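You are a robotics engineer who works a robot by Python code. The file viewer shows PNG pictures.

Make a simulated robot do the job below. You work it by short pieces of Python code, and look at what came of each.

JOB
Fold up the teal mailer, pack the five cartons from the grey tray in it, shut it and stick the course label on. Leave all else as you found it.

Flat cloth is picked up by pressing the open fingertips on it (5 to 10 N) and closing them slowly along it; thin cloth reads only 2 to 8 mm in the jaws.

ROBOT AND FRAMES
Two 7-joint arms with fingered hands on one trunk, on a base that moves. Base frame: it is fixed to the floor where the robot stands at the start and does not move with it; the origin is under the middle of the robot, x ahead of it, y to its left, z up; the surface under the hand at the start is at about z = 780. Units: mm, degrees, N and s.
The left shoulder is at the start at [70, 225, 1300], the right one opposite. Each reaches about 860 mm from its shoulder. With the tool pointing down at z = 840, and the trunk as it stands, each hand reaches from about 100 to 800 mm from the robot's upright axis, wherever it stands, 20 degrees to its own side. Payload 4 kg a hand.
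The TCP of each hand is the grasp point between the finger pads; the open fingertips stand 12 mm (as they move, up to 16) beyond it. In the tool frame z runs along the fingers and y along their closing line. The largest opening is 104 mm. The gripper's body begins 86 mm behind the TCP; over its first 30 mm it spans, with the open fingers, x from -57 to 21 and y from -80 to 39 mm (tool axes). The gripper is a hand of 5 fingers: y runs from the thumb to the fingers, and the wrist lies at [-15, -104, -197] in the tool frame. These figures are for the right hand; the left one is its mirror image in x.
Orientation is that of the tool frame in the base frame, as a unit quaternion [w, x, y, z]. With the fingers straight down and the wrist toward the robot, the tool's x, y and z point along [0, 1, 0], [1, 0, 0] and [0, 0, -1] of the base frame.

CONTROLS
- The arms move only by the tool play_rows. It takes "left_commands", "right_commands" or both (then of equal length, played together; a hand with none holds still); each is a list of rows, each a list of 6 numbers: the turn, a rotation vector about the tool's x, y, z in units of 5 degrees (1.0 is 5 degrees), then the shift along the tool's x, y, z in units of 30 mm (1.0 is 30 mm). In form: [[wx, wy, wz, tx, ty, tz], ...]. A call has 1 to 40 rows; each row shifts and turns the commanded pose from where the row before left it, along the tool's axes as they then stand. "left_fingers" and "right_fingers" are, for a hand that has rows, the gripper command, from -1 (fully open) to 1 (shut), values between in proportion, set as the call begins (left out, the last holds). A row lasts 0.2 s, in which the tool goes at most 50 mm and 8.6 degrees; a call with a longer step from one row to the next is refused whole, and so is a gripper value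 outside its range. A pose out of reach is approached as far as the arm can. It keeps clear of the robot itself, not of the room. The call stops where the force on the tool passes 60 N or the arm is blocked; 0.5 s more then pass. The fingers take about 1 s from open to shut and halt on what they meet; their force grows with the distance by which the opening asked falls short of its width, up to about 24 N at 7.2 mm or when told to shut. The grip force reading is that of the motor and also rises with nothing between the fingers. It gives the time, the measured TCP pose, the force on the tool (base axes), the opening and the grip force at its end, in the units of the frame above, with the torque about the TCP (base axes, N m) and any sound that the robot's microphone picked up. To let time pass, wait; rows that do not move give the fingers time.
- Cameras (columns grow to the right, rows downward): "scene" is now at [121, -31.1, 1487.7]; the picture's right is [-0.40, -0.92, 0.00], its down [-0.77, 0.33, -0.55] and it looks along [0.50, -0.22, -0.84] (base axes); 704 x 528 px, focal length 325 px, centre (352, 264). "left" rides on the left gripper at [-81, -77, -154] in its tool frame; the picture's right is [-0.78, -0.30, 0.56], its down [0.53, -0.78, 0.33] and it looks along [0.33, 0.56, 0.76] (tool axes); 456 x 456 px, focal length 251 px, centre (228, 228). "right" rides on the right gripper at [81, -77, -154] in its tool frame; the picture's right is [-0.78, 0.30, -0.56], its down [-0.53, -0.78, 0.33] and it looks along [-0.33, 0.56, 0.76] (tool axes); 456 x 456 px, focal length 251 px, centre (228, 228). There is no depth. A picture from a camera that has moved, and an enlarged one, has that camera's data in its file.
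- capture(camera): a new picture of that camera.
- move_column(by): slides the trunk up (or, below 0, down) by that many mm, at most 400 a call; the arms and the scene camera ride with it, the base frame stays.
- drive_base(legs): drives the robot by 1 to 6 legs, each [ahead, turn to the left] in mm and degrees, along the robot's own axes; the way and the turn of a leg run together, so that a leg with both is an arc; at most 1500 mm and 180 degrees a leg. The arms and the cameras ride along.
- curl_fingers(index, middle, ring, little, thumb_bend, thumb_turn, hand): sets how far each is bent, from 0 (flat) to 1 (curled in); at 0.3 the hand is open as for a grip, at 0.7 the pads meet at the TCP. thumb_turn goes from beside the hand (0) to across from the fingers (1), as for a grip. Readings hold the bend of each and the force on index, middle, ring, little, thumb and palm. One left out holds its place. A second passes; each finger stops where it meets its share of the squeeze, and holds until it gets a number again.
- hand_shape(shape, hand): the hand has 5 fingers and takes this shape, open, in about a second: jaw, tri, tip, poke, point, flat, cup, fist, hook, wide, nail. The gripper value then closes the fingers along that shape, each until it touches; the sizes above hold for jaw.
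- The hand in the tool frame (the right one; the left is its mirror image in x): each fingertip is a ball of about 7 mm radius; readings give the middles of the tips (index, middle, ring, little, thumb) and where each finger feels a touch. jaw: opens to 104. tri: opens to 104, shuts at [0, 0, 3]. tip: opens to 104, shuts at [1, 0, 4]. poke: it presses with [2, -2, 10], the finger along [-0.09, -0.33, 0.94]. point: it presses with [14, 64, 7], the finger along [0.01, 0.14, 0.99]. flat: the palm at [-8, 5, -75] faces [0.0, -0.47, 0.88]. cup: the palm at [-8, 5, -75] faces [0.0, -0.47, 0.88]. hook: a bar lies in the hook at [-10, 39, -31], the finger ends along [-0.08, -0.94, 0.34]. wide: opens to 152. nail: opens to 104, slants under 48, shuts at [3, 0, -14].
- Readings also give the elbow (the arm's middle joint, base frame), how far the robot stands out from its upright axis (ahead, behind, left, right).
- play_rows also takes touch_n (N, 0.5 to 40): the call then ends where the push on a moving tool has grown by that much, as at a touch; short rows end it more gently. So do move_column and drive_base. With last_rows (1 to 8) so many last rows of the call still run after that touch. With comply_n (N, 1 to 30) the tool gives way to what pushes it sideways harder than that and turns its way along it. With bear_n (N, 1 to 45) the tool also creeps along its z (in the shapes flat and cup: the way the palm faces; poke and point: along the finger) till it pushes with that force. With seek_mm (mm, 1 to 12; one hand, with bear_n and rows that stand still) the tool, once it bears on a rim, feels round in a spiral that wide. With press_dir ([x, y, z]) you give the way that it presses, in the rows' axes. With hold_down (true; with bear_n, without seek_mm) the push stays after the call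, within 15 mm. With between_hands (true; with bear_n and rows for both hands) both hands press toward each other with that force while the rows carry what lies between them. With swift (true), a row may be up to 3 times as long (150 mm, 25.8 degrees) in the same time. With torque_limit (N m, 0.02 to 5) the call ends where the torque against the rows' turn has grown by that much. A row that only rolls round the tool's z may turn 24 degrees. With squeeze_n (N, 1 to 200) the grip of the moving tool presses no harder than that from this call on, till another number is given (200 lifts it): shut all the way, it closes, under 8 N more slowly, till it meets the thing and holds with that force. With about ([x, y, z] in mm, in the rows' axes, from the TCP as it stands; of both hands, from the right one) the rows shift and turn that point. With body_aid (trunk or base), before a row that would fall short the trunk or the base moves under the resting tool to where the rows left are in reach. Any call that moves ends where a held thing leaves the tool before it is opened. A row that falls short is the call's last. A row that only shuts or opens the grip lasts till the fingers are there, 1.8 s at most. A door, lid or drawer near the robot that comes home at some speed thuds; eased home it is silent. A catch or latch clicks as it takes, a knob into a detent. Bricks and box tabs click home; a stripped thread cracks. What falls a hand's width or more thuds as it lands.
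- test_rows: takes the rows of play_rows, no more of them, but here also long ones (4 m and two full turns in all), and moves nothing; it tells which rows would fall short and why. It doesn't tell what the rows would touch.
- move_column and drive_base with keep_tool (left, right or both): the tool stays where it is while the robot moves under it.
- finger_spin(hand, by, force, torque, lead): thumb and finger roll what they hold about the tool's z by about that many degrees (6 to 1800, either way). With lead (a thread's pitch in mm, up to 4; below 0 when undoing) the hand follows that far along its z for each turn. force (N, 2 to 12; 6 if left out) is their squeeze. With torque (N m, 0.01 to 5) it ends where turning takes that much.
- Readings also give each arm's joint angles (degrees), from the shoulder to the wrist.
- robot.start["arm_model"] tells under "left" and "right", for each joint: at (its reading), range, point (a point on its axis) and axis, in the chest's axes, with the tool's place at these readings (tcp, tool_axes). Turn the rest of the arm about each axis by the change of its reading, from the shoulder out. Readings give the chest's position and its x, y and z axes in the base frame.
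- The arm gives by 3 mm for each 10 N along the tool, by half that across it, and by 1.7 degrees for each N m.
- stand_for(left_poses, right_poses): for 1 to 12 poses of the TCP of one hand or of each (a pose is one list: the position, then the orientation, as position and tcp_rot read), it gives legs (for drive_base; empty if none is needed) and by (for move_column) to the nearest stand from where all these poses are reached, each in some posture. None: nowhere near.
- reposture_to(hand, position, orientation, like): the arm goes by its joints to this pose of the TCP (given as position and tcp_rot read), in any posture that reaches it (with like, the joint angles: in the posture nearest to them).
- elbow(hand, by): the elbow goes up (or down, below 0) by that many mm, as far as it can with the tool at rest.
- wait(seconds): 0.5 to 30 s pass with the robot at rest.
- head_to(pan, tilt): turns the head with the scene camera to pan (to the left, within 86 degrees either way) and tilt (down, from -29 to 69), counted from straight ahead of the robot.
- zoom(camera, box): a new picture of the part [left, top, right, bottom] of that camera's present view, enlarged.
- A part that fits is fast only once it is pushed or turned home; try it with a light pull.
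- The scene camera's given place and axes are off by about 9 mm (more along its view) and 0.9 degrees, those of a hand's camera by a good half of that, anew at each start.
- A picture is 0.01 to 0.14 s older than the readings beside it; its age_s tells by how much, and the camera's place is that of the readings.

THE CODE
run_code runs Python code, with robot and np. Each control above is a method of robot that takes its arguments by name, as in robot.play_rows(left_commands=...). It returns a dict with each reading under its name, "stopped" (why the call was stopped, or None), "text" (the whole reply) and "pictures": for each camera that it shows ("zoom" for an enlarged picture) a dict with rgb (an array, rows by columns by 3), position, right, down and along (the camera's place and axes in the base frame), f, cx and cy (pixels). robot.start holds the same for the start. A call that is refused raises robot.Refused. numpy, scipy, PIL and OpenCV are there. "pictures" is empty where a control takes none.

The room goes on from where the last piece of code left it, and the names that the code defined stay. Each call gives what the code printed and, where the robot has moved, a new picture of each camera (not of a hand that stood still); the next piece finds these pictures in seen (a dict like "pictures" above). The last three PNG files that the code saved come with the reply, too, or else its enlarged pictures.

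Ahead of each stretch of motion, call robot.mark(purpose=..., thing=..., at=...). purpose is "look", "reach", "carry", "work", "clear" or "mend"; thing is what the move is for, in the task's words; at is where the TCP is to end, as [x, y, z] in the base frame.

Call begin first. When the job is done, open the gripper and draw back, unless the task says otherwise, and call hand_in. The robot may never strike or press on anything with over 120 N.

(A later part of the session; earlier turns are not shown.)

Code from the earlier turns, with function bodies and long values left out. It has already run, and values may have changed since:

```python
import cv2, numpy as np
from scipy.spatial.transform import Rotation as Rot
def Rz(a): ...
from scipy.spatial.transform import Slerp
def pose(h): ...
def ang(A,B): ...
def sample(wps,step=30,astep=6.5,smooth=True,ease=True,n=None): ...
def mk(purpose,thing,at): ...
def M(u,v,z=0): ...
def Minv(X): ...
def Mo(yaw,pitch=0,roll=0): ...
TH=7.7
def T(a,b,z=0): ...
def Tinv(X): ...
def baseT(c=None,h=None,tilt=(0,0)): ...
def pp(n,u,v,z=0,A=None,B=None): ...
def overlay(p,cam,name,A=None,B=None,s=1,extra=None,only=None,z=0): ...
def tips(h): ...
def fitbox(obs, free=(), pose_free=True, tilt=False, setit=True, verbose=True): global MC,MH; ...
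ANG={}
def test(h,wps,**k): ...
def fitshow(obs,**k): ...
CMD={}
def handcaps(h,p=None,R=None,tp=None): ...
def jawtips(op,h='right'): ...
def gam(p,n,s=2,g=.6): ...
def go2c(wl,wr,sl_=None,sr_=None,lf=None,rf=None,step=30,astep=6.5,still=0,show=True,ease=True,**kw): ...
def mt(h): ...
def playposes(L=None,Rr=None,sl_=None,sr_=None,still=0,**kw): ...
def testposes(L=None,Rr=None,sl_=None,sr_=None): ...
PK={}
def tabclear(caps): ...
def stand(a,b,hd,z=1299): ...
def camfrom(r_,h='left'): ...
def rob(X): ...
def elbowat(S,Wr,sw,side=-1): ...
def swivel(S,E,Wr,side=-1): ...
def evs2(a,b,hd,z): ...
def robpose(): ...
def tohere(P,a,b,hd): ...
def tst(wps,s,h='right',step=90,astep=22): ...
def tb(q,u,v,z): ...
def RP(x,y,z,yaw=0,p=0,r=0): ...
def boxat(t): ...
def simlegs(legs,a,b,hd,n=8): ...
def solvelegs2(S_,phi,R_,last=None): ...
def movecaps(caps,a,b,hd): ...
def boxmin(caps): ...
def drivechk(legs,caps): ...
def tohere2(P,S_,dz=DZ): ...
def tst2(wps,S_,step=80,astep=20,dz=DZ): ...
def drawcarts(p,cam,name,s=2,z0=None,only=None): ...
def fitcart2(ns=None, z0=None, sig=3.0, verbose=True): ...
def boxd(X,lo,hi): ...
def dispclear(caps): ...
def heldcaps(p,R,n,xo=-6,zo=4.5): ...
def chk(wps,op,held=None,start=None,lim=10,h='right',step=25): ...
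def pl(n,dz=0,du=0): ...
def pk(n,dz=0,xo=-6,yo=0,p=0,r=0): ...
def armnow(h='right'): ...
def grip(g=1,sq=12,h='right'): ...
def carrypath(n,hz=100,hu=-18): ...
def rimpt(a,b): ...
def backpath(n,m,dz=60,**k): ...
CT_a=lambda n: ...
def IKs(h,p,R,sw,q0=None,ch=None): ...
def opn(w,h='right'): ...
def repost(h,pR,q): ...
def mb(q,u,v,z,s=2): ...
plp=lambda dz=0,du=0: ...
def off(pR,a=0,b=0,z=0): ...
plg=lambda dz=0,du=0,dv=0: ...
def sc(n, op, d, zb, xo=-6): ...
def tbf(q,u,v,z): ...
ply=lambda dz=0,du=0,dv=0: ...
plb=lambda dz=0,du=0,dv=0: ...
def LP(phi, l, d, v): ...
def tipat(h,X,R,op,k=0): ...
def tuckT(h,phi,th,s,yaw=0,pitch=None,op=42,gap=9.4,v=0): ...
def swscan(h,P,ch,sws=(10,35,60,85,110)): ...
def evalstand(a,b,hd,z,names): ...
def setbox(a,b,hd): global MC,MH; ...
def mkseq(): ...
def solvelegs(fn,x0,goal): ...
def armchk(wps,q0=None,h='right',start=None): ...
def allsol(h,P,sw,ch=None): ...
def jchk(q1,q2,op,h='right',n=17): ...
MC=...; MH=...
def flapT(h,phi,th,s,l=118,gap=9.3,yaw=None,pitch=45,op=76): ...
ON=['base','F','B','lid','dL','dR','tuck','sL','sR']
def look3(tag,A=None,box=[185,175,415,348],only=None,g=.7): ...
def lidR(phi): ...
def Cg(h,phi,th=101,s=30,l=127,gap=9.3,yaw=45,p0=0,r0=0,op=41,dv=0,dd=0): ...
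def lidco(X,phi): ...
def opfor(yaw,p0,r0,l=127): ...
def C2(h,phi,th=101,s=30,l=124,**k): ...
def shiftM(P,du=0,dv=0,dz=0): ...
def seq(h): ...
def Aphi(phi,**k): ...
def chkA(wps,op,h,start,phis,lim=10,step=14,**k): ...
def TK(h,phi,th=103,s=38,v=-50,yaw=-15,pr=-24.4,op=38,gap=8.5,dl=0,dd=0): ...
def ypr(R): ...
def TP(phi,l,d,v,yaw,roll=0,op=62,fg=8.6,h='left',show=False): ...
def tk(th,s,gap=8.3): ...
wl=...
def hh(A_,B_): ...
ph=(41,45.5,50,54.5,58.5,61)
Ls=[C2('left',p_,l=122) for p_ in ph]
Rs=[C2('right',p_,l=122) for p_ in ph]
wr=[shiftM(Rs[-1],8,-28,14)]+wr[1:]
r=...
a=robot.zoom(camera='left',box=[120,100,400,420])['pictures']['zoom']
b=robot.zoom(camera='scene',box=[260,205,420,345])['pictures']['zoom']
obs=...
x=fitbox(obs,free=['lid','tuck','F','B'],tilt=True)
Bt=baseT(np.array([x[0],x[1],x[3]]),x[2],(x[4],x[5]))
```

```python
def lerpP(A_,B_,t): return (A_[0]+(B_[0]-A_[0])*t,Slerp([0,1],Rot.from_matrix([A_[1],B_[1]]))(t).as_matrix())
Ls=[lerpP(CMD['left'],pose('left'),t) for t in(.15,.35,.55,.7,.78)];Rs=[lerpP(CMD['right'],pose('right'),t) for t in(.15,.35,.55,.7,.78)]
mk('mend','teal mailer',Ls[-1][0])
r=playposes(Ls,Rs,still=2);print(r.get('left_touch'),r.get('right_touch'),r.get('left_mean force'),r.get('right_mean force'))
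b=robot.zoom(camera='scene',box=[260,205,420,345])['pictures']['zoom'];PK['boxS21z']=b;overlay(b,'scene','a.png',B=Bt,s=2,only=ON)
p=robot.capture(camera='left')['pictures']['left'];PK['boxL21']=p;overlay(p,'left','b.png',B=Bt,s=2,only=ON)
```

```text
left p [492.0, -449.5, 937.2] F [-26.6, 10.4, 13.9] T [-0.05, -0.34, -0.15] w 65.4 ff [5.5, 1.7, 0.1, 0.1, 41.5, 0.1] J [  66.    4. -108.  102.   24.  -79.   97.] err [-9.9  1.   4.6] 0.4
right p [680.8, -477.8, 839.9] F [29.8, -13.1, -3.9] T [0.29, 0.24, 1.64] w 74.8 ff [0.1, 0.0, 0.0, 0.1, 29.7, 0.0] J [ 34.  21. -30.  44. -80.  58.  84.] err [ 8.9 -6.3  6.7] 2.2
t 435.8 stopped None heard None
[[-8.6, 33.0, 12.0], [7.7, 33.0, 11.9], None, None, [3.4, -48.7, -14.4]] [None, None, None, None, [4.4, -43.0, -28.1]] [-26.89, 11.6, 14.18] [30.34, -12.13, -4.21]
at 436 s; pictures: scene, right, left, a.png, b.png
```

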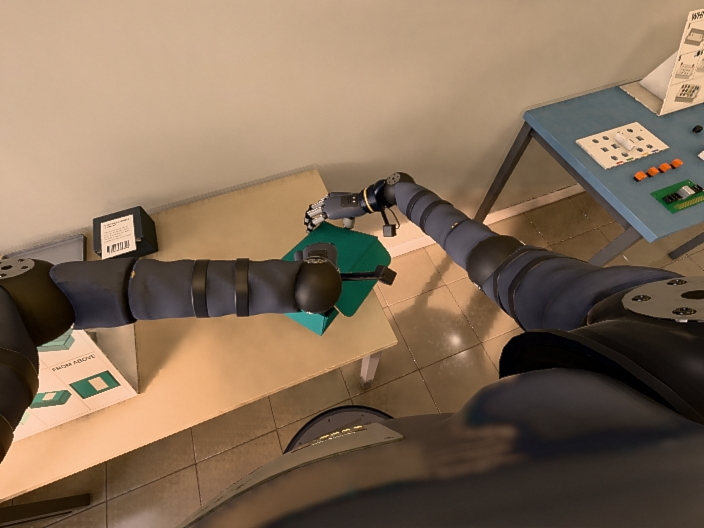

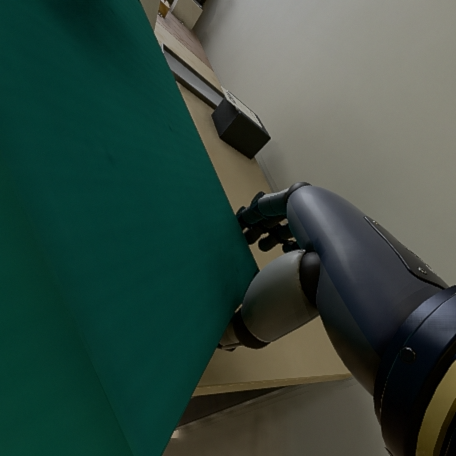

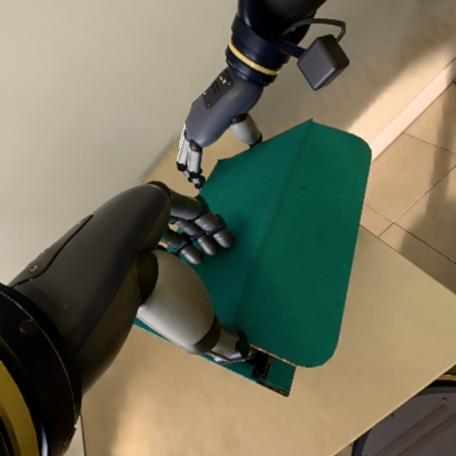

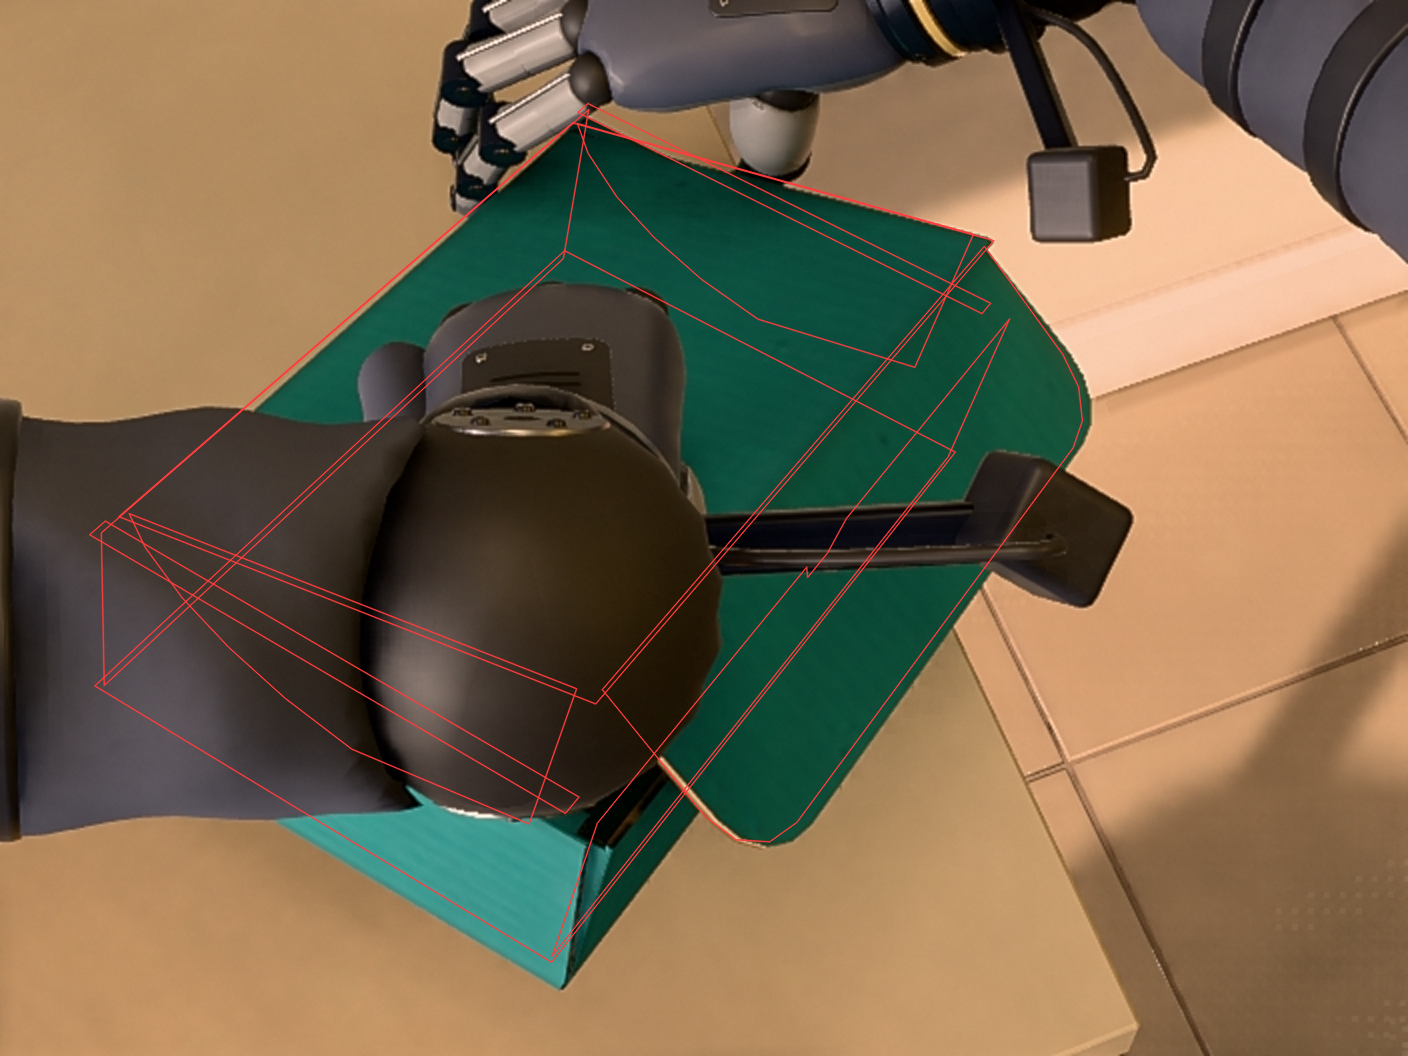

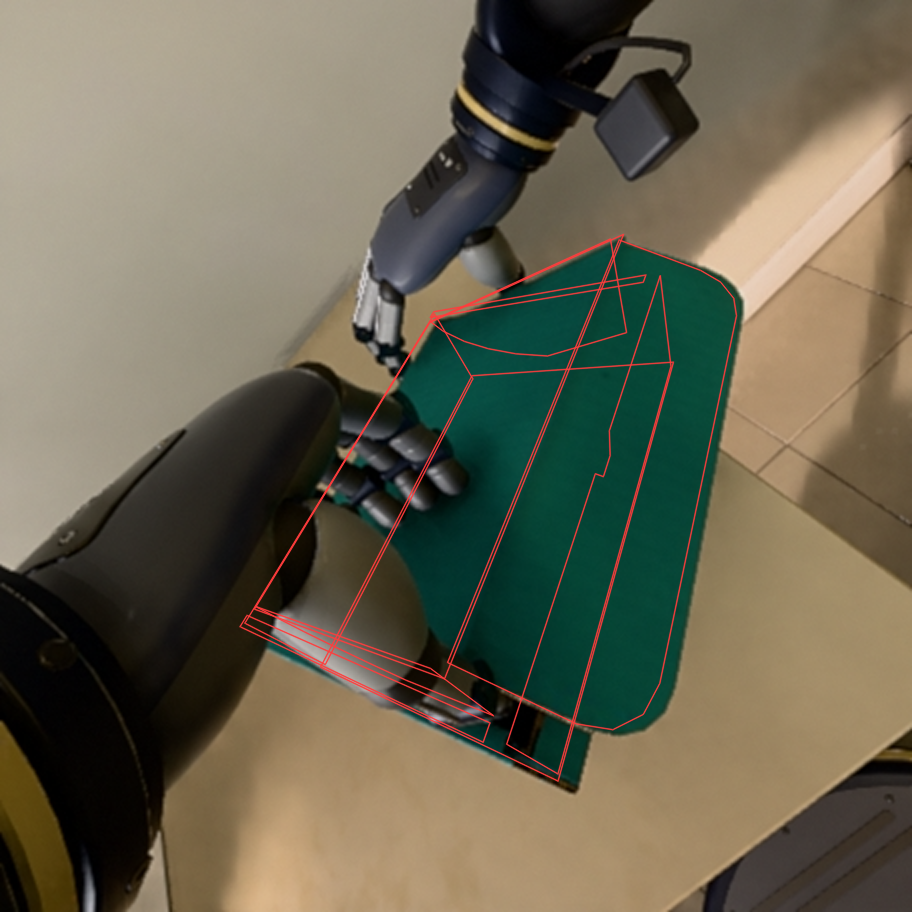

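```python
obs=[(PK['boxS21z'],'scene',{'baseFL':(563,989),'FwallL':(610,850),'lidR':(991,240),'Louter_near':(587,844),'BwallR':(586,117)},2),
(PK['boxL21'],'left',{'lidR':(623,238),'BwallR':(437,320),'baseFL':(577,792)},2)]
x=fitbox(obs,free=['lid','F'],tilt=True);print(x,Tinv(MC),MH-TH)
Bt=baseT(np.array([x[0],x[1],x[3]]),x[2],(x[4],x[5]))
Cn=[pp('base',u,v,-2.7,None,Bt) for u,v in((-82,125),(82,125),(82,-125),(-82,-125))];print([Tinv(c).round().tolist() for c in Cn])
piv=(Cn[2]+Cn[3])/2
nrm=Bt[:3,2];ax=np.cross(nrm,[0,0,1.]);tl=np.degrees(np.arcsin(np.linalg.norm(ax)));ax/=np.linalg.norm(ax);print(tl,ax)
def rig(P,a,d=np.zeros(3)):
    Q=Rot.from_rotvec(np.radians(a)*ax).as_matrix();return (piv+Q@(P[0]+d-piv),Q@P[1])
fL=np.array(r['left_mean force']);fR=np.array(r['right_mean force']);fL/=np.linalg.norm(fL);fR/=np.linalg.norm(fR)
ts=np.array([.04,.12,.24,.38,.52,.66,.78,.88,.95,1.])
Ls=[rig(CMD['left'],(tl-2.5)*t,fL*7*min(1,t*3)) for t in ts];Rs=[rig(CMD['right'],(tl-2.5)*t,fR*6*min(1,t*3)) for t in ts]
testposes(Ls,Rs,CMD['left'],CMD['right']);print([Tinv(p).round() for p in(Ls[-1][0],Rs[-1][0])],tabclear(handcaps('right',*Rs[-1])))
```

```text
c [ 551.4 -436.3] h 45.31 z/tilt [821.3  15.8   0.6] {'lid': np.float64(73.6), 'F': np.float64(83.1)}
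{'baseFL': (-1.8, -0.6), 'FwallL': (-0.7, 1.7), 'BwallR': (-0.4, 2.9), 'lidR': (-0.2, -1.8)}
[ 551.4 -436.3   45.3  821.3   15.8    0.6   73.6   83.1] [190.5 117.9   2.8] 37.607434060764724
[[52.0, 163.0, 74.0], [181.0, 264.0, 72.0], [328.0, 73.0, 4.0], [199.0, -27.0, 5.0]]
15.855135414014507 [-0.7 -0.7  0. ]
left_commands 10 max step 7.800000000000001 deg 1.85
right_commands 10 max step 1.5 deg 1.85
every row is in reach
left fingertips at the last pose, as now bent (base frame): [[504.0, -436.0, 899.0], [508.0, -420.0, 897.0], [509.0, -404.0, 899.0], [511.0, -388.0, 909.0], [426.0, -413.0, 884.0]]
right fingertips at the last pose, as now bent (base frame): [[673.0, -421.0, 838.0], [689.0, -425.0, 842.0], [703.0, -430.0, 849.0], [714.0, -435.0, 866.0], [664.0, -507.0, 817.0]]
[array([115., 137., 116.]), array([303.,  72.,  51.])] {}
at 436 s; pictures: scene
```

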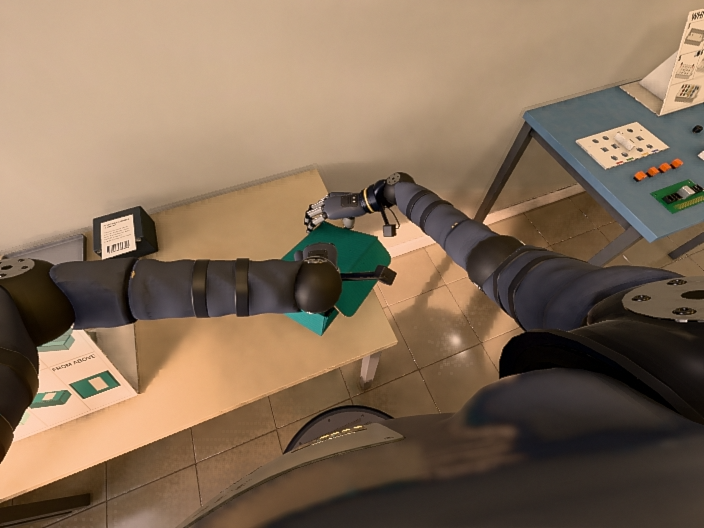

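```python
Ls=[rig(CMD['left'],15*t,fL*7*min(1,t*3)) for t in ts];Rs=[rig(CMD['right'],15*t,fR*6*min(1,t*3)) for t in ts]
r=playposes(Ls,Rs,still=2);print(r.get('left_touch'),r.get('right_touch'),r.get('left_mean force'),r.get('right_mean force'))
b=robot.zoom(camera='scene',box=[240,205,420,345])['pictures']['zoom'];PK['boxS22z']=b;overlay(b,'scene','a.png',s=2,only=ON)
p=robot.capture(camera='left')['pictures']['left'];PK['boxL22']=p;overlay(p,'left','b.png',s=2,only=ON)
```

```text
left p [463.4, -424.8, 890.6] F [-14.6, 6.3, 3.5] T [-0.04, -0.17, -0.11] w 64.0 ff [3.1, 0.2, 0.0, 0.1, 22.9, 0.0] J [  58.   13. -117.  107.   -4.  -75.  113.] err [-7.8  0.2 -0.5] 0.6
right p [672.6, -468.5, 836.8] F [10.8, -5.2, 6.2] T [-0.19, 0.31, 0.66] w 78.2 ff [0.0, 0.0, 0.0, 0.0, 13.3, 0.1] J [ 27.  26. -36.  64. -94.  43.  95.] err [ 4.2 -3.2  6.3] 1.0
t 438.7 stopped None heard None
[[-10.0, 35.6, 12.6], None, None, None, [1.1, -44.8, -13.4]] [None, None, None, None, [6.4, -43.9, -28.7]] [-15.91, 6.57, 3.95] [12.09, -5.77, 5.1]
at 439 s; pictures: scene, right, left, a.png, b.png
```

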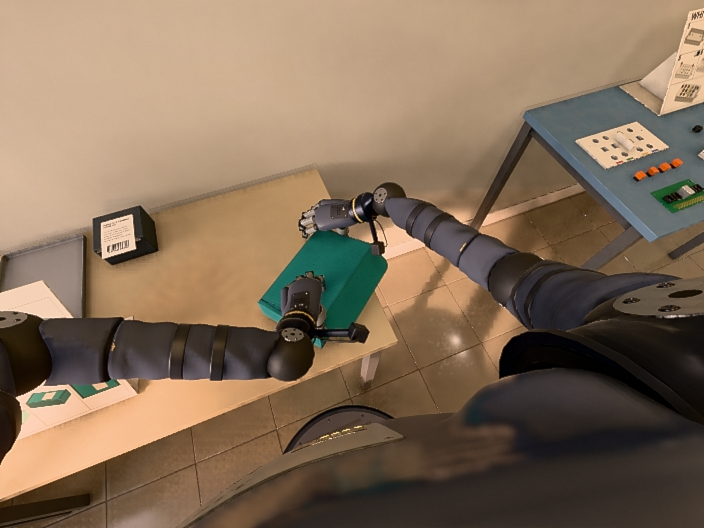

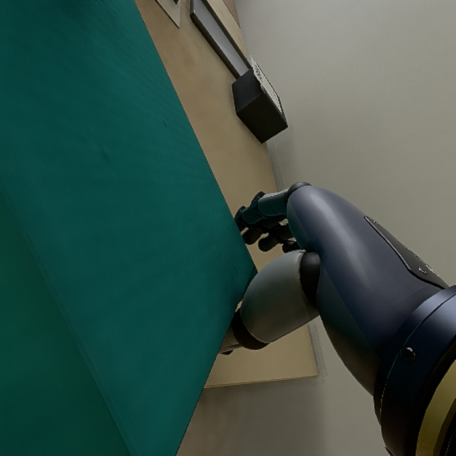

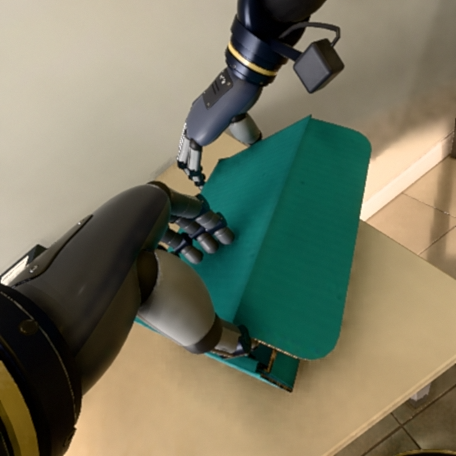

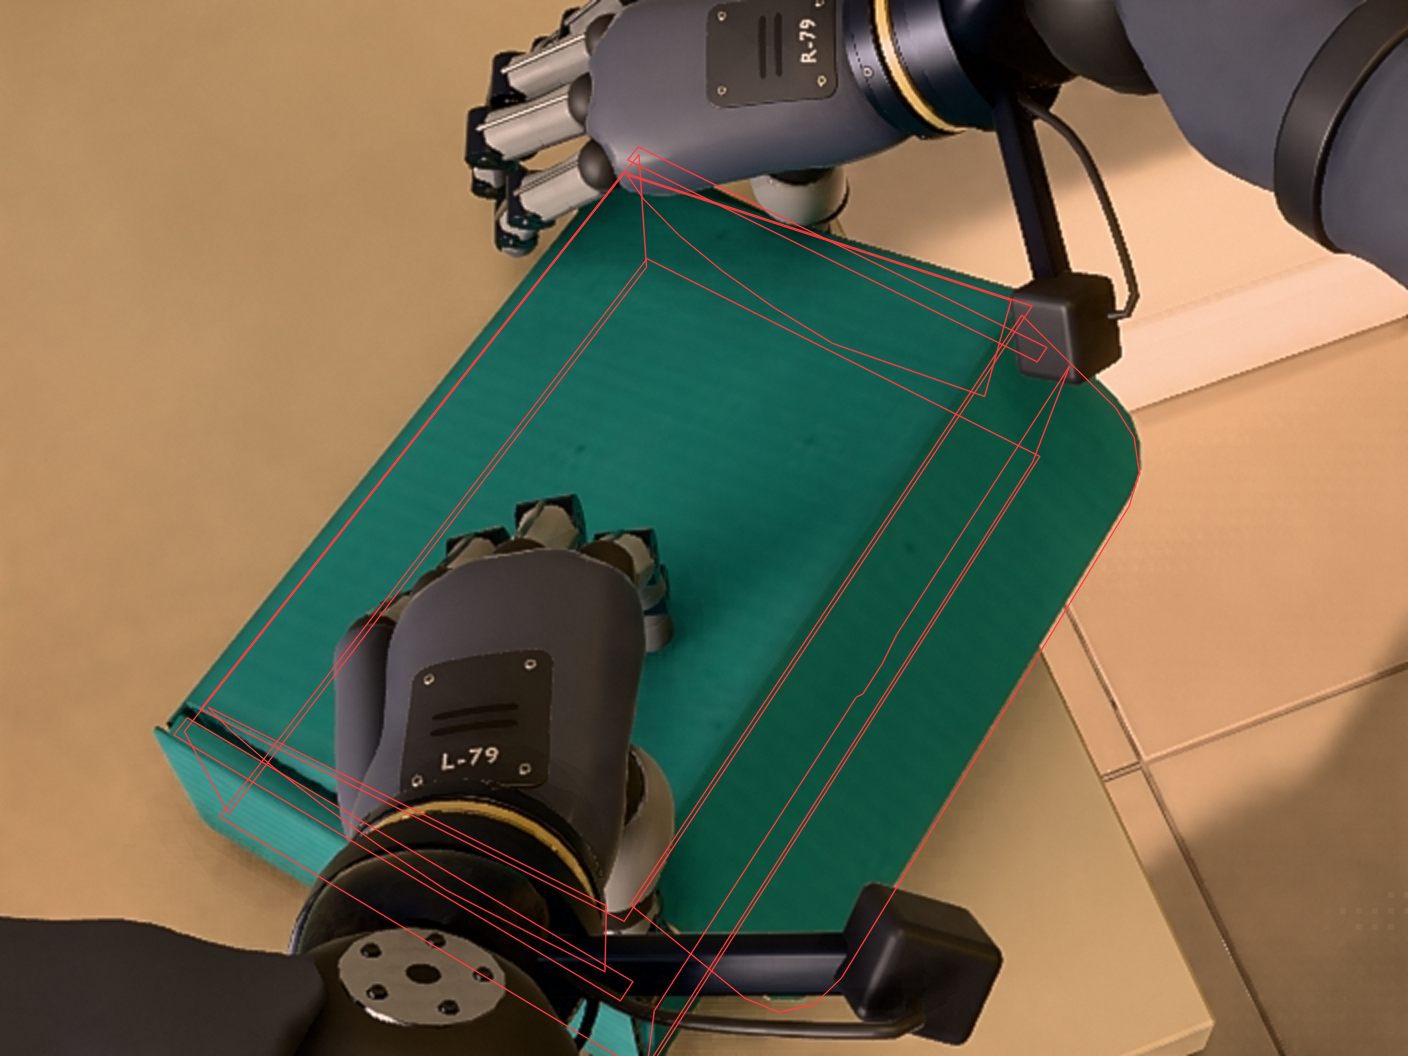

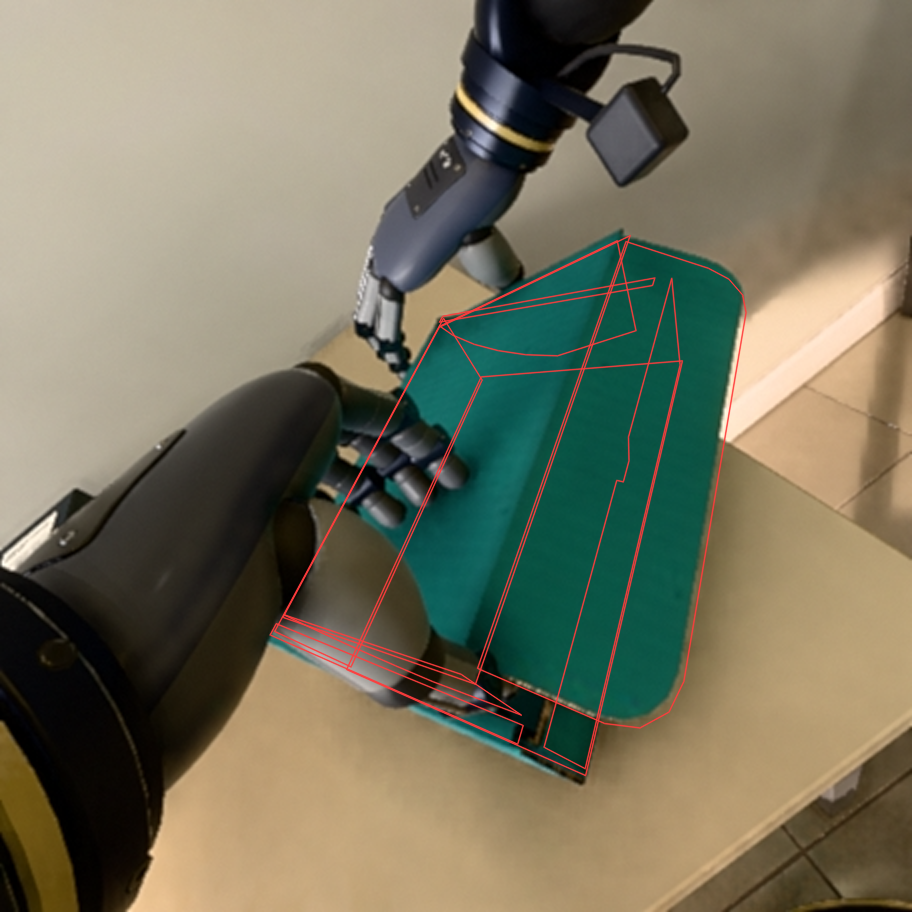

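```python
fitshow([(PK['boxS22z'],'scene',{'BwallL':(186,706),'baseBL':(212,826),'Louter_far':(157,729)},2),(PK['boxL22'],'left',{'lidR':(622,231),'BwallR':(438,319),'baseFL':(584,783)},2)],free=['lid','B'])
print(Tinv(MC),MH-TH,ypr(CMD['left'][1]),ypr(CMD['right'][1]));mt('left');mt('right')
cl,cr=CMD['left'],CMD['right']
VT=-55
preT=(M(-105,VT+15,215),Mo(-25,0))
wl=[shiftM(cl,-5,14,4),shiftM(cl,-12,30,22),shiftM(cl,-25,38,65),(M(-110,60,212),Mo(-35,0)),preT]
chkA(wl[2:],64,'left',wl[1],(48,60,75),lim=18,tuck=55);qt=armchk(wl,h='left');test('left',wl)
back=tipat('right',M(84.2+13,-72,55),Mo(58,20),76);print(Minv(back[0]),Minv(cr[0]),Minv(pose('right')[0]),ang(back[1],cr[1]));chkA([back],76,'right',back,(50,75,90),lim=16);armchk([back])
```

```text
c [ 547.6 -434.4] h 44.50 z/tilt [782.8   0.   -0. ] {'lid': np.float64(73.0), 'B': np.float64(90.5)}
{'BwallL': (-5.6, 10.2), 'baseBL': (2.1, -3.2), 'BwallR': (2.3, 0.9)}
moved [-3.7  1.9  0. ] -0.81
[187.  120.3   2.8] 36.79780787174378 (np.float64(-50.9), np.float64(12.8), np.float64(-8.8)) (np.float64(34.9), np.float64(14.5), np.float64(-14.3))
left [[-37.1, 35.5, 111.6], [-23.0, 44.7, 109.0], [-12.6, 57.5, 110.9], [1.0, 67.5, 120.7], [-77.4, 104.0, 95.2]]
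right [[99.0, -81.3, 60.3], [108.4, -95.5, 64.1], [114.6, -108.0, 72.5], [119.1, -119.4, 89.7], [28.7, -138.1, 39.5]]
left n 16 {'f0p-lid': (5, 0, 48), 'f0m-lid': (-8, 0, 48), 'f0d-lid': (-2, 0, 48), 'f1p-lid': (12, 0, 48), 'f1m-lid': (-8, 0, 48), 'f1d-lid': (-8, 0, 48), 'f2m-lid': (2, 0, 48), 'f2d-lid': (-7, 0, 48), 'f3m-lid': (15, 0, 48), 'f3d-lid': (2, 0, 48), 'f0p-tuck': (5, 0, 48), 'f0m-tuck': (-9, 0, 48), 'f0d-tuck': (-8, 1, 48), 'f1p-tuck': (12, 0, 48), 'f1m-tuck': (2, 1, 48), 'f1d-tuck': (-7, 2, 48), 'f2m-tuck': (14, 1, 48), 'thumb-tuck': (3, 0, 60), 'f3d-dL': (15, 0, 48), 'thumb-lid': (17, 0, 75), 'f2d-tuck': (4, 2, 48), 'f3d-tuck': (17, 2, 48)}
arm-card (183, 'upper', 0) arm-box {} swivel [81, 80, 77, 72, 68, 66, 66, 66] margin 5 J [  60.  -18.  -93.   82.   25. -104.  106.]
every row is in reach
[  79.2 -111.6   42.9] [  64.5 -106.7   47.7] [  65.3 -111.9   54. ] 30.966876612663704
right n 1 {'f0m-B': (8, 0, 50), 'f0d-B': (8, 0, 50), 'f0m-lid': (8, 0, 50), 'f0d-lid': (8, 0, 50), 'thumb-oR': (12, 0, 50)}
arm-card (582, 'fore', 3) arm-box {} swivel [46, 44, (40, 3), (58, 21)] margin 5 J [ 53.   9. -36.   7. -84.  76.  58.]
at 439 s; pictures: scene
```

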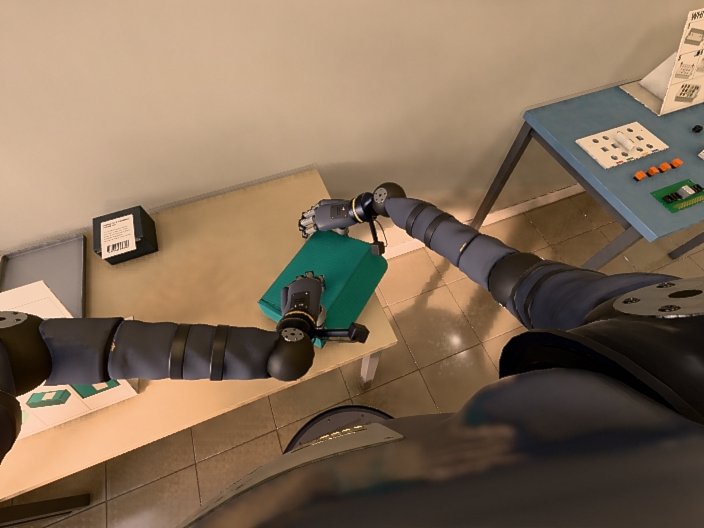

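```python
for yaw,pt,ro in((35,14.5,-14.3),(42,22,-14),(45,26,-16),(48,28,-20)):
    P=tipat('right',M(84.2+13,-78,58),Mo(yaw,pt,ro),76)
    print((yaw,pt,ro),Minv(P[0]+P[1]@jawtips(76)[4]).round(),Minv(P[0]+P[1]@[88,-90,-170]).round());chkA([P],76,'right',P,(45,55,65,75,90),lim=16,tuck=55);armchk([P])
preT=(M(-100,VT+25,222),Mo(-28,0))
wl=[shiftM(cl,-4,14,4),shiftM(cl,-8,31,25),shiftM(cl,-10,40,78),(M(-75,70,224),Mo(-38,4)),preT]
chkA(wl[3:],64,'left',wl[2],(48,60),lim=18,tuck=55);qt=armchk(wl,h='left');test('left',wl)
```

```text
(35, 14.5, -14.3) [  28. -133.   38.] [-110.  -74.  167.]
right n 1 {'f0m-B': (8, 0, 45), 'f0d-B': (8, 0, 45), 'f0p-lid': (7, 0, 45), 'f0m-lid': (8, 0, 45), 'f0d-lid': (8, 0, 45), 'thenar-lid': (-11, 0, 55), 'palm-lid': (-16, 0, 45), 'wrist-lid': (-5, 0, 45), 'wrist-tuck': (0, 0, 45), 'cam-tuck': (-12, 0, 45), 'camarm-tuck': (-8, 0, 45), 'thenar-dR': (-12, 0, 45), 'thumb-dR': (-1, 0, 45), 'palm-dR': (-16, 0, 45), 'wrist-dR': (-6, 0, 45), 'thenar-oR': (10, 0, 45), 'thumb-oR': (-7, 0, 45), 'thenar-sR': (10, 0, 45), 'thumb-sR': (-7, 0, 45), 'thumb-lid': (0, 0, 65)}
arm-card (577, 'fore', 0) arm-box {} swivel [48] margin 49 J [ 26.  26. -36.  65. -94.  42.  96.]
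(42, 22, -14) [  38. -138.   26.] [-118. -108.  145.]
right n 1 {'f0m-B': (6, 0, 45), 'f0d-B': (6, 0, 45), 'f0p-lid': (0, 0, 45), 'f0m-lid': (6, 0, 45), 'f0d-lid': (6, 0, 45), 'f1p-lid': (13, 0, 45), 'thenar-lid': (5, 0, 65), 'palm-lid': (-16, 0, 45), 'cam-tuck': (-15, 0, 55), 'f0p-dR': (10, 0, 45), 'f1p-dR': (13, 0, 45), 'thenar-dR': (4, 0, 45), 'thumb-dR': (12, 0, 45), 'palm-dR': (-16, 0, 45), 'thenar-oR': (1, 0, 45), 'thumb-oR': (2, 0, 45), 'thenar-sR': (1, 0, 45), 'thumb-sR': (2, 0, 45), 'camarm-tuck': (4, 0, 55), 'thumb-lid': (12, 0, 75)}
arm-card (591, 'fore', 0) arm-box {} swivel [45, 42] margin 44 J [ 29.  21. -29.  50. -81.  54.  73.]
(45, 26, -16) [  43. -140.   21.] [-123. -118.  128.]
right n 1 {'f0m-B': (5, 0, 45), 'f0d-B': (5, 0, 45), 'f0p-lid': (-5, 0, 45), 'f0m-lid': (5, 0, 45), 'f0d-lid': (5, 0, 45), 'f1p-lid': (8, 0, 45), 'palm-lid': (-16, 0, 45), 'f0p-dR': (5, 0, 45), 'f1p-dR': (8, 0, 45), 'thenar-dR': (9, 0, 45), 'thumb-dR': (15, 0, 45), 'palm-dR': (-16, 0, 45), 'thenar-oR': (0, 0, 45), 'thumb-oR': (4, 0, 45), 'thenar-sR': (0, 0, 45), 'thumb-sR': (5, 0, 45), 'thenar-lid': (9, 0, 65), 'cam-tuck': (-4, 0, 65), 'camarm-tuck': (15, 0, 55), 'thumb-lid': (16, 0, 90), 'thumb-table': (15, 0)}
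arm-card (597, 'fore', 0) arm-box {} swivel [43, 38] margin 41 J [ 30.  19. -26.  43. -77.  59.  63.]
(48, 28, -20) [  47. -142.   18.] [-126. -122.  114.]
right n 1 {'f0m-B': (3, 0, 45), 'f0d-B': (4, 0, 45), 'f0p-lid': (-10, 0, 45), 'f0m-lid': (3, 0, 45), 'f0d-lid': (4, 0, 45), 'f1p-lid': (4, 0, 45), 'f2p-lid': (15, 0, 45), 'palm-lid': (-14, 0, 45), 'f0p-dR': (4, 0, 45), 'f1p-dR': (4, 0, 45), 'f2p-dR': (15, 0, 45), 'thenar-dR': (10, 0, 45), 'palm-dR': (-16, 0, 45), 'thenar-oR': (0, 0, 45), 'thumb-oR': (6, 0, 45), 'thenar-sR': (0, 0, 45), 'thumb-sR': (6, 0, 45), 'cam-tuck': (-7, 0, 65), 'thenar-lid': (11, 0, 65), 'camarm-tuck': (12, 0, 65), 'thumb-table': (13, 0)}
arm-card (599, 'fore', 0) arm-box {} swivel [41, 36] margin 38 J [ 31.  18. -24.  40. -75.  61.  56.]
left n 12 {}
arm-card (183, 'upper', 0) arm-box {} swivel [82, 81, 79, 75, 71, 70, 69] margin 8 J [  62.  -15.  -93.   87.   27. -104.  105.]
every row is in reach
at 439 s; pictures: scene
```

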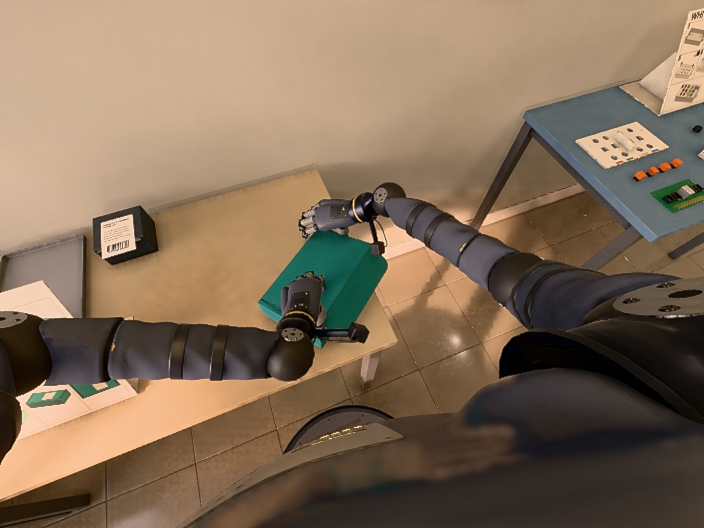

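```python
c_a,h_a=MC.copy(),MH;c_b,h_b=T(215,180,2.8),TH+4
def mv(P,t,dz=0):
    c=c_a+(c_b-c_a)*t;Q=Rz((h_b-h_a)*t);return (c+Q@(P[0]-c_a)+[0,0,dz],Q@P[1])
ts=np.array([.03,.09,.18,.28,.38,.48,.58,.68,.78,.87,.94,.98,1.])
Ls=[mv(cl,t,2*min(1,t*5)) for t in ts];Rs=[mv(cr,t,3.5*min(1,t*5)) for t in ts]
testposes(Ls,Rs,cl,cr);armchk([Ls[6],Ls[-1]],h='left');armchk([Rs[6],Rs[-1]])
mk('mend','teal mailer',Ls[-1][0])
r=playposes(Ls,Rs,still=2);print(r.get('left_touch'),r.get('right_touch'),r.get('left_mean force'),r.get('right_mean force'))
MC,MH=c_b.copy(),h_b
look3('23')
```

```text
left_commands 13 max step 11.1 deg 3.3000000000000003
right_commands 13 max step 2.6999999999999997 deg 3.3000000000000003
every row is in reach
left fingertips at the last pose, as now bent (base frame): [[531.0, -348.0, 897.0], [542.0, -336.0, 895.0], [550.0, -322.0, 896.0], [561.0, -309.0, 906.0], [476.0, -290.0, 880.0]]
right fingertips at the last pose, as now bent (base frame): [[679.0, -427.0, 841.0], [690.0, -439.0, 845.0], [699.0, -450.0, 852.0], [707.0, -460.0, 870.0], [621.0, -495.0, 820.0]]
arm-card (169, 'fore', 3) arm-box {} swivel [91, 99, 106, 111] margin 22 J [  74.   33. -125.  103.  -15.  -22.  105.]
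arm-card (511, 'fore', 3) arm-box {} swivel [47, 42, 32, 20] margin 10 J [   8.   12.  -17.   84. -154.   35.  147.]
left p [506.4, -318.6, 892.7] F [-8.3, 11.6, 3.3] T [-0.16, -0.13, -0.02] w 63.6 ff [3.7, 0.0, 0.0, 0.0, 18.8, 0.0] J [  73.   34. -125.  103.  -16.  -22.  105.] err [-1.7  3.6 -0.4] 0.4
right p [655.9, -469.1, 838.3] F [9.3, -13.5, 4.9] T [0.08, 0.32, 0.83] w 78.7 ff [0.0, 0.1, 0.0, 0.1, 15.7, 0.1] J [   8.   14.  -18.   84. -151.   36.  146.] err [ 3.8 -6.2  4.3] 1.1
t 442.2 stopped None heard None
[[-10.5, 36.4, 11.7], None, None, None, [4.6, -44.8, -18.0]] [None, None, None, None, [7.0, -43.8, -29.0]] [-8.46, 11.21, 3.18] [9.03, -13.26, 3.86]
at 442 s; pictures: scene, right, left, a.png, b.png, c.png
```

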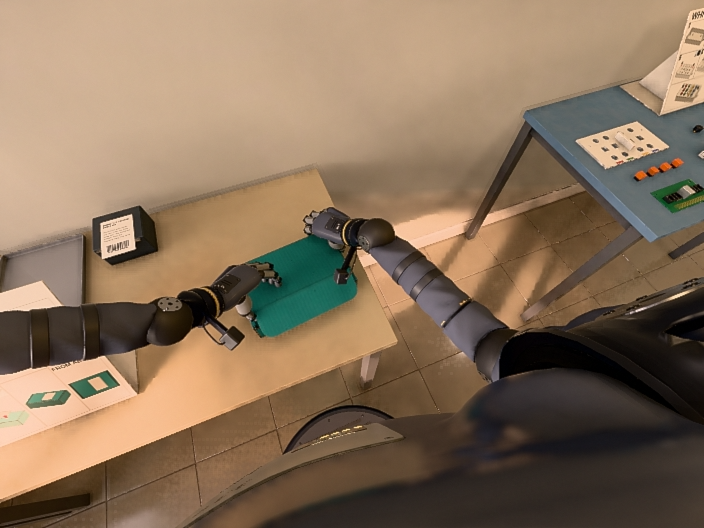

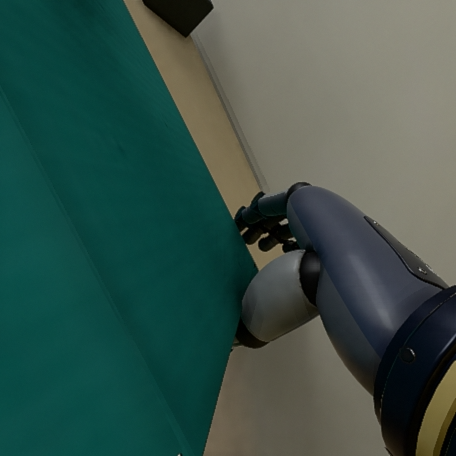

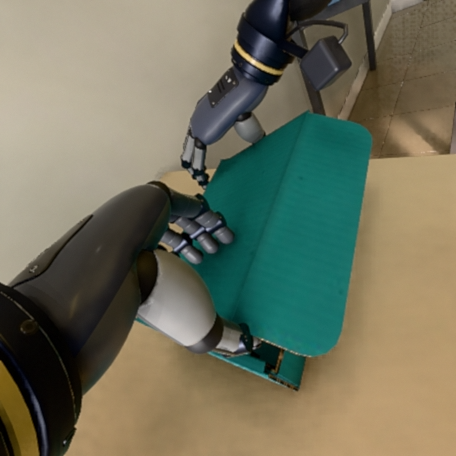

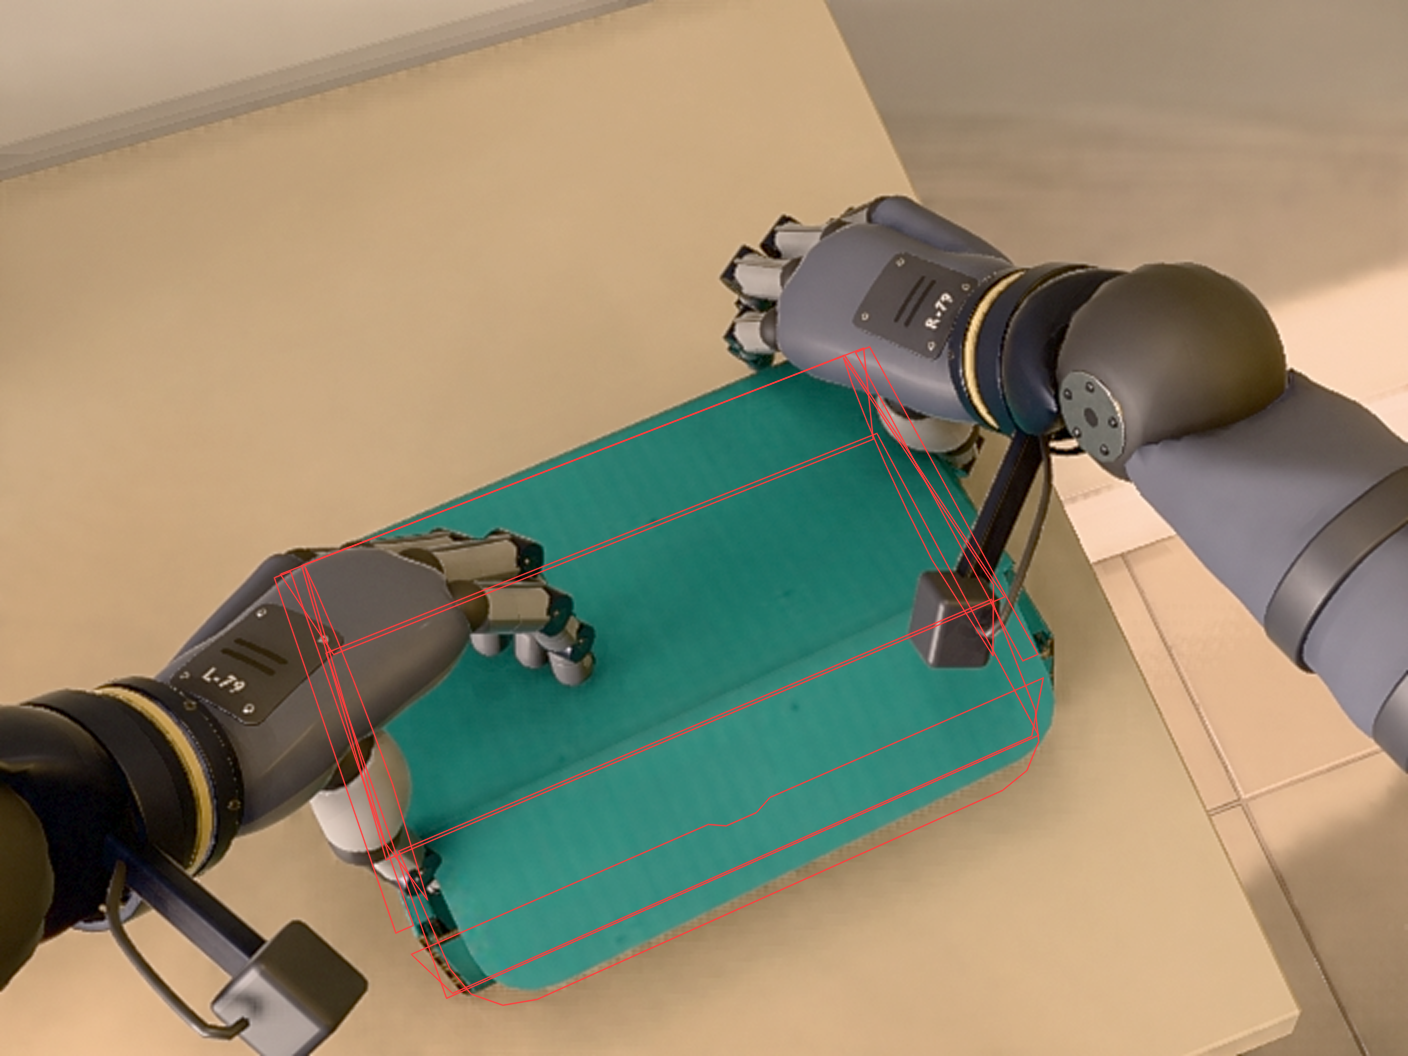

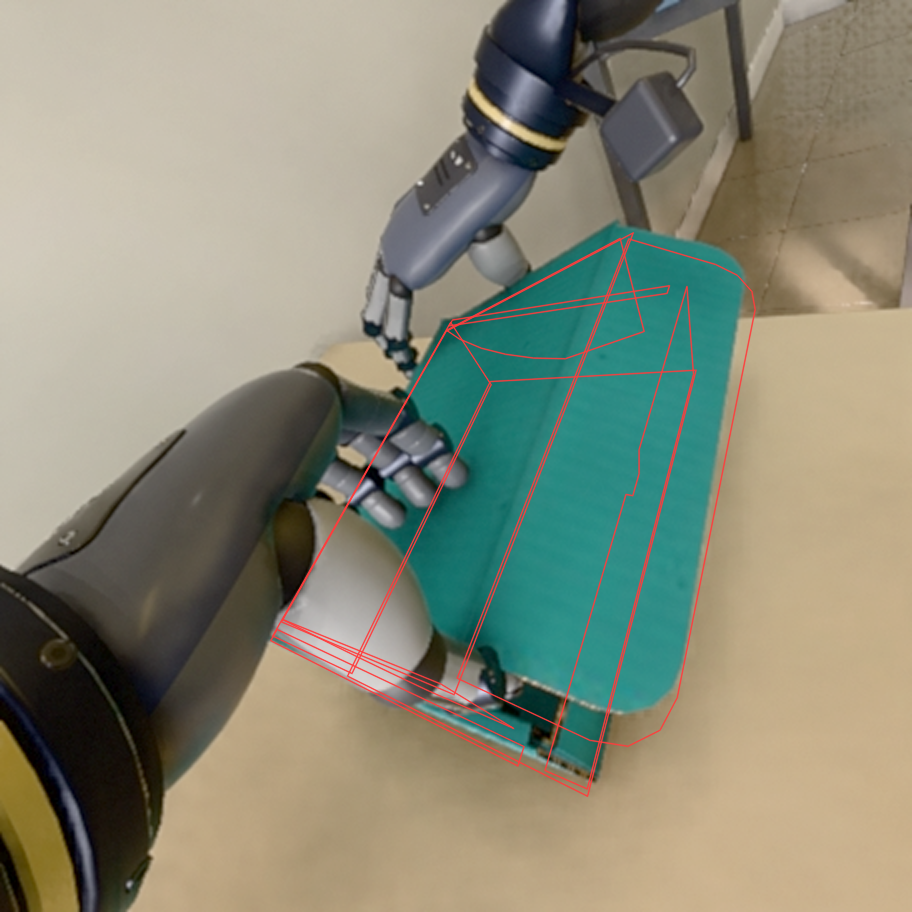

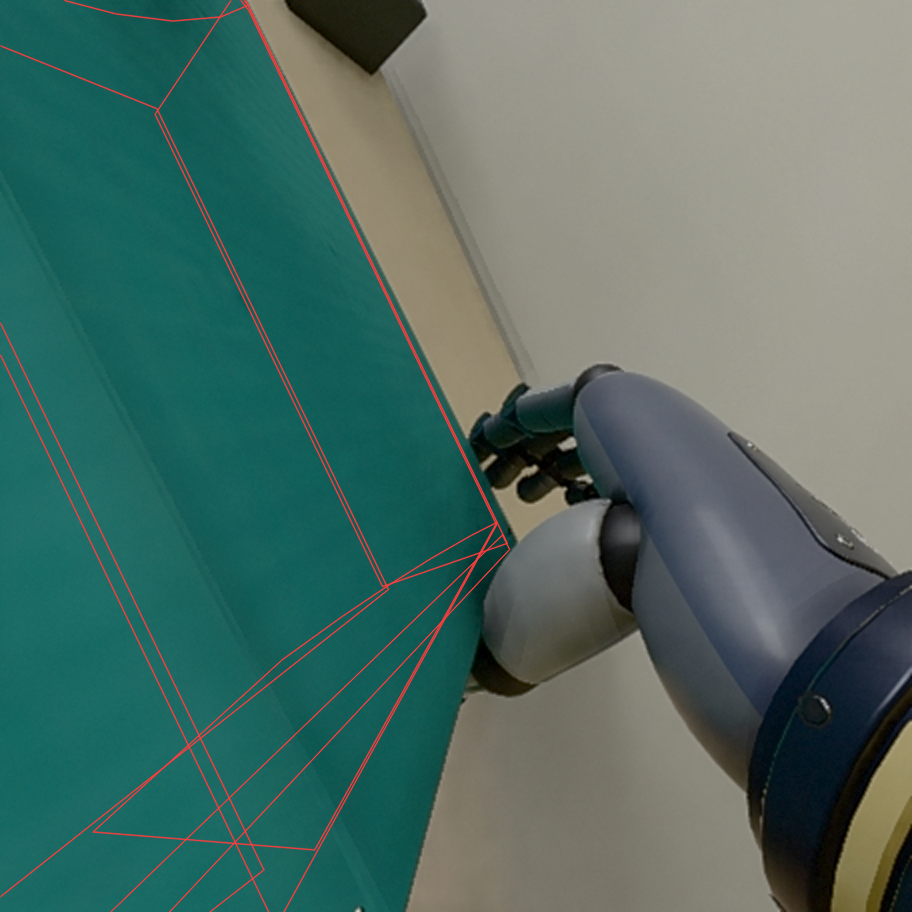

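```python
fitshow([(PK['boxS23'],'scene',{'baseFL':(466,993),'FwallL':(432,945),'Router_near':(1048,636)},2),(PK['boxL23'],'left',{'lidR':(616,223),'BwallR':(444,320),'baseFL':(595,779)},2)],free=['lid','B'])
print(Tinv(MC),MH-TH);mt('left');mt('right')
cl,cr=CMD['left'],CMD['right']
back=tipat('right',M(84.2+16,-74,54),Mo(62,22),76)
wr=[shiftM(cr,5,-16,4),lerpP(shiftM(cr,8,-24,4),shiftM(back,4,-6,4),.5),back]
chkA(wr[1:],76,'right',wr[0],(62,73),lim=10,tuck=55);chkA([back],76,'right',back,(45,55),lim=16,tuck=55);armchk(wr);test('right',wr)
preT=(M(-105,VT+10,218),Mo(-25,0))
wl=[shiftM(cl,-4,14,4),shiftM(cl,-8,33,22),shiftM(cl,-10,42,78),(M(-78,70,224),Mo(-38,4)),preT]
chkA(wl[3:],64,'left',wl[2],(45,60),lim=18,tuck=55);chkA(wl[2:3],64,'left',wl[1],(73,),lim=18,tuck=55);qt=armchk(wl,h='left');test('left',wl)
print([Minv(P[0]+P[1]@jawtips(64,'left')[4]).round() for P in wl])
```

```text
c [ 571.5 -374.2] h 13.72 z/tilt [782.8   0.    0. ] {'lid': np.float64(71.6), 'B': np.float64(90.5)}
{'baseFL': (-0.1, -2.1)}
moved [ 4.1 -2.7  0. ] 2.02
[218.7 176.7   2.8] 6.021797064074918
left [[-34.5, 38.8, 114.1], [-20.2, 47.6, 111.5], [-9.5, 60.2, 113.3], [4.3, 69.9, 123.1], [-75.0, 106.7, 96.9]]
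right [[94.2, -82.7, 62.1], [103.1, -97.2, 65.8], [108.9, -110.0, 74.2], [113.0, -121.6, 91.3], [22.8, -137.4, 40.9]]
right n 7 {}
right n 1 {'f0m-B': (10, 0, 45), 'f0d-B': (11, 0, 45), 'f0m-lid': (10, 0, 45), 'f0d-lid': (11, 0, 45), 'thumb-oR': (16, 0, 45), 'thumb-table': (15, 0)}
arm-card (538, 'fore', 0) arm-box {} swivel [28, 32, 31, 29, 26] margin 23 J [ 33.  14. -16.  39. -94.  62.  83.]
every row is in reach
left n 13 {'f0d-lid': (17, 0, 45), 'f1d-lid': (12, 0, 45), 'f0d-tuck': (16, 0, 45), 'f1d-tuck': (12, 0, 45)}
left n 5 {'thumb-lid': (15, 0, 73)}
arm-card (171, 'fore', 0) arm-box {} swivel [112, 115, 118, 119, 118, 116, 113, 111] margin 13 J [  92.   -1. -120.  112.   41.  -70.  112.]
every row is in reach
[array([-76., 110., 103.]), array([-80., 129., 121.]), array([-82., 138., 177.]), array([-109.,   94.,  219.]), array([-141.,  -28.,  215.])]
at 442 s; pictures: scene
```

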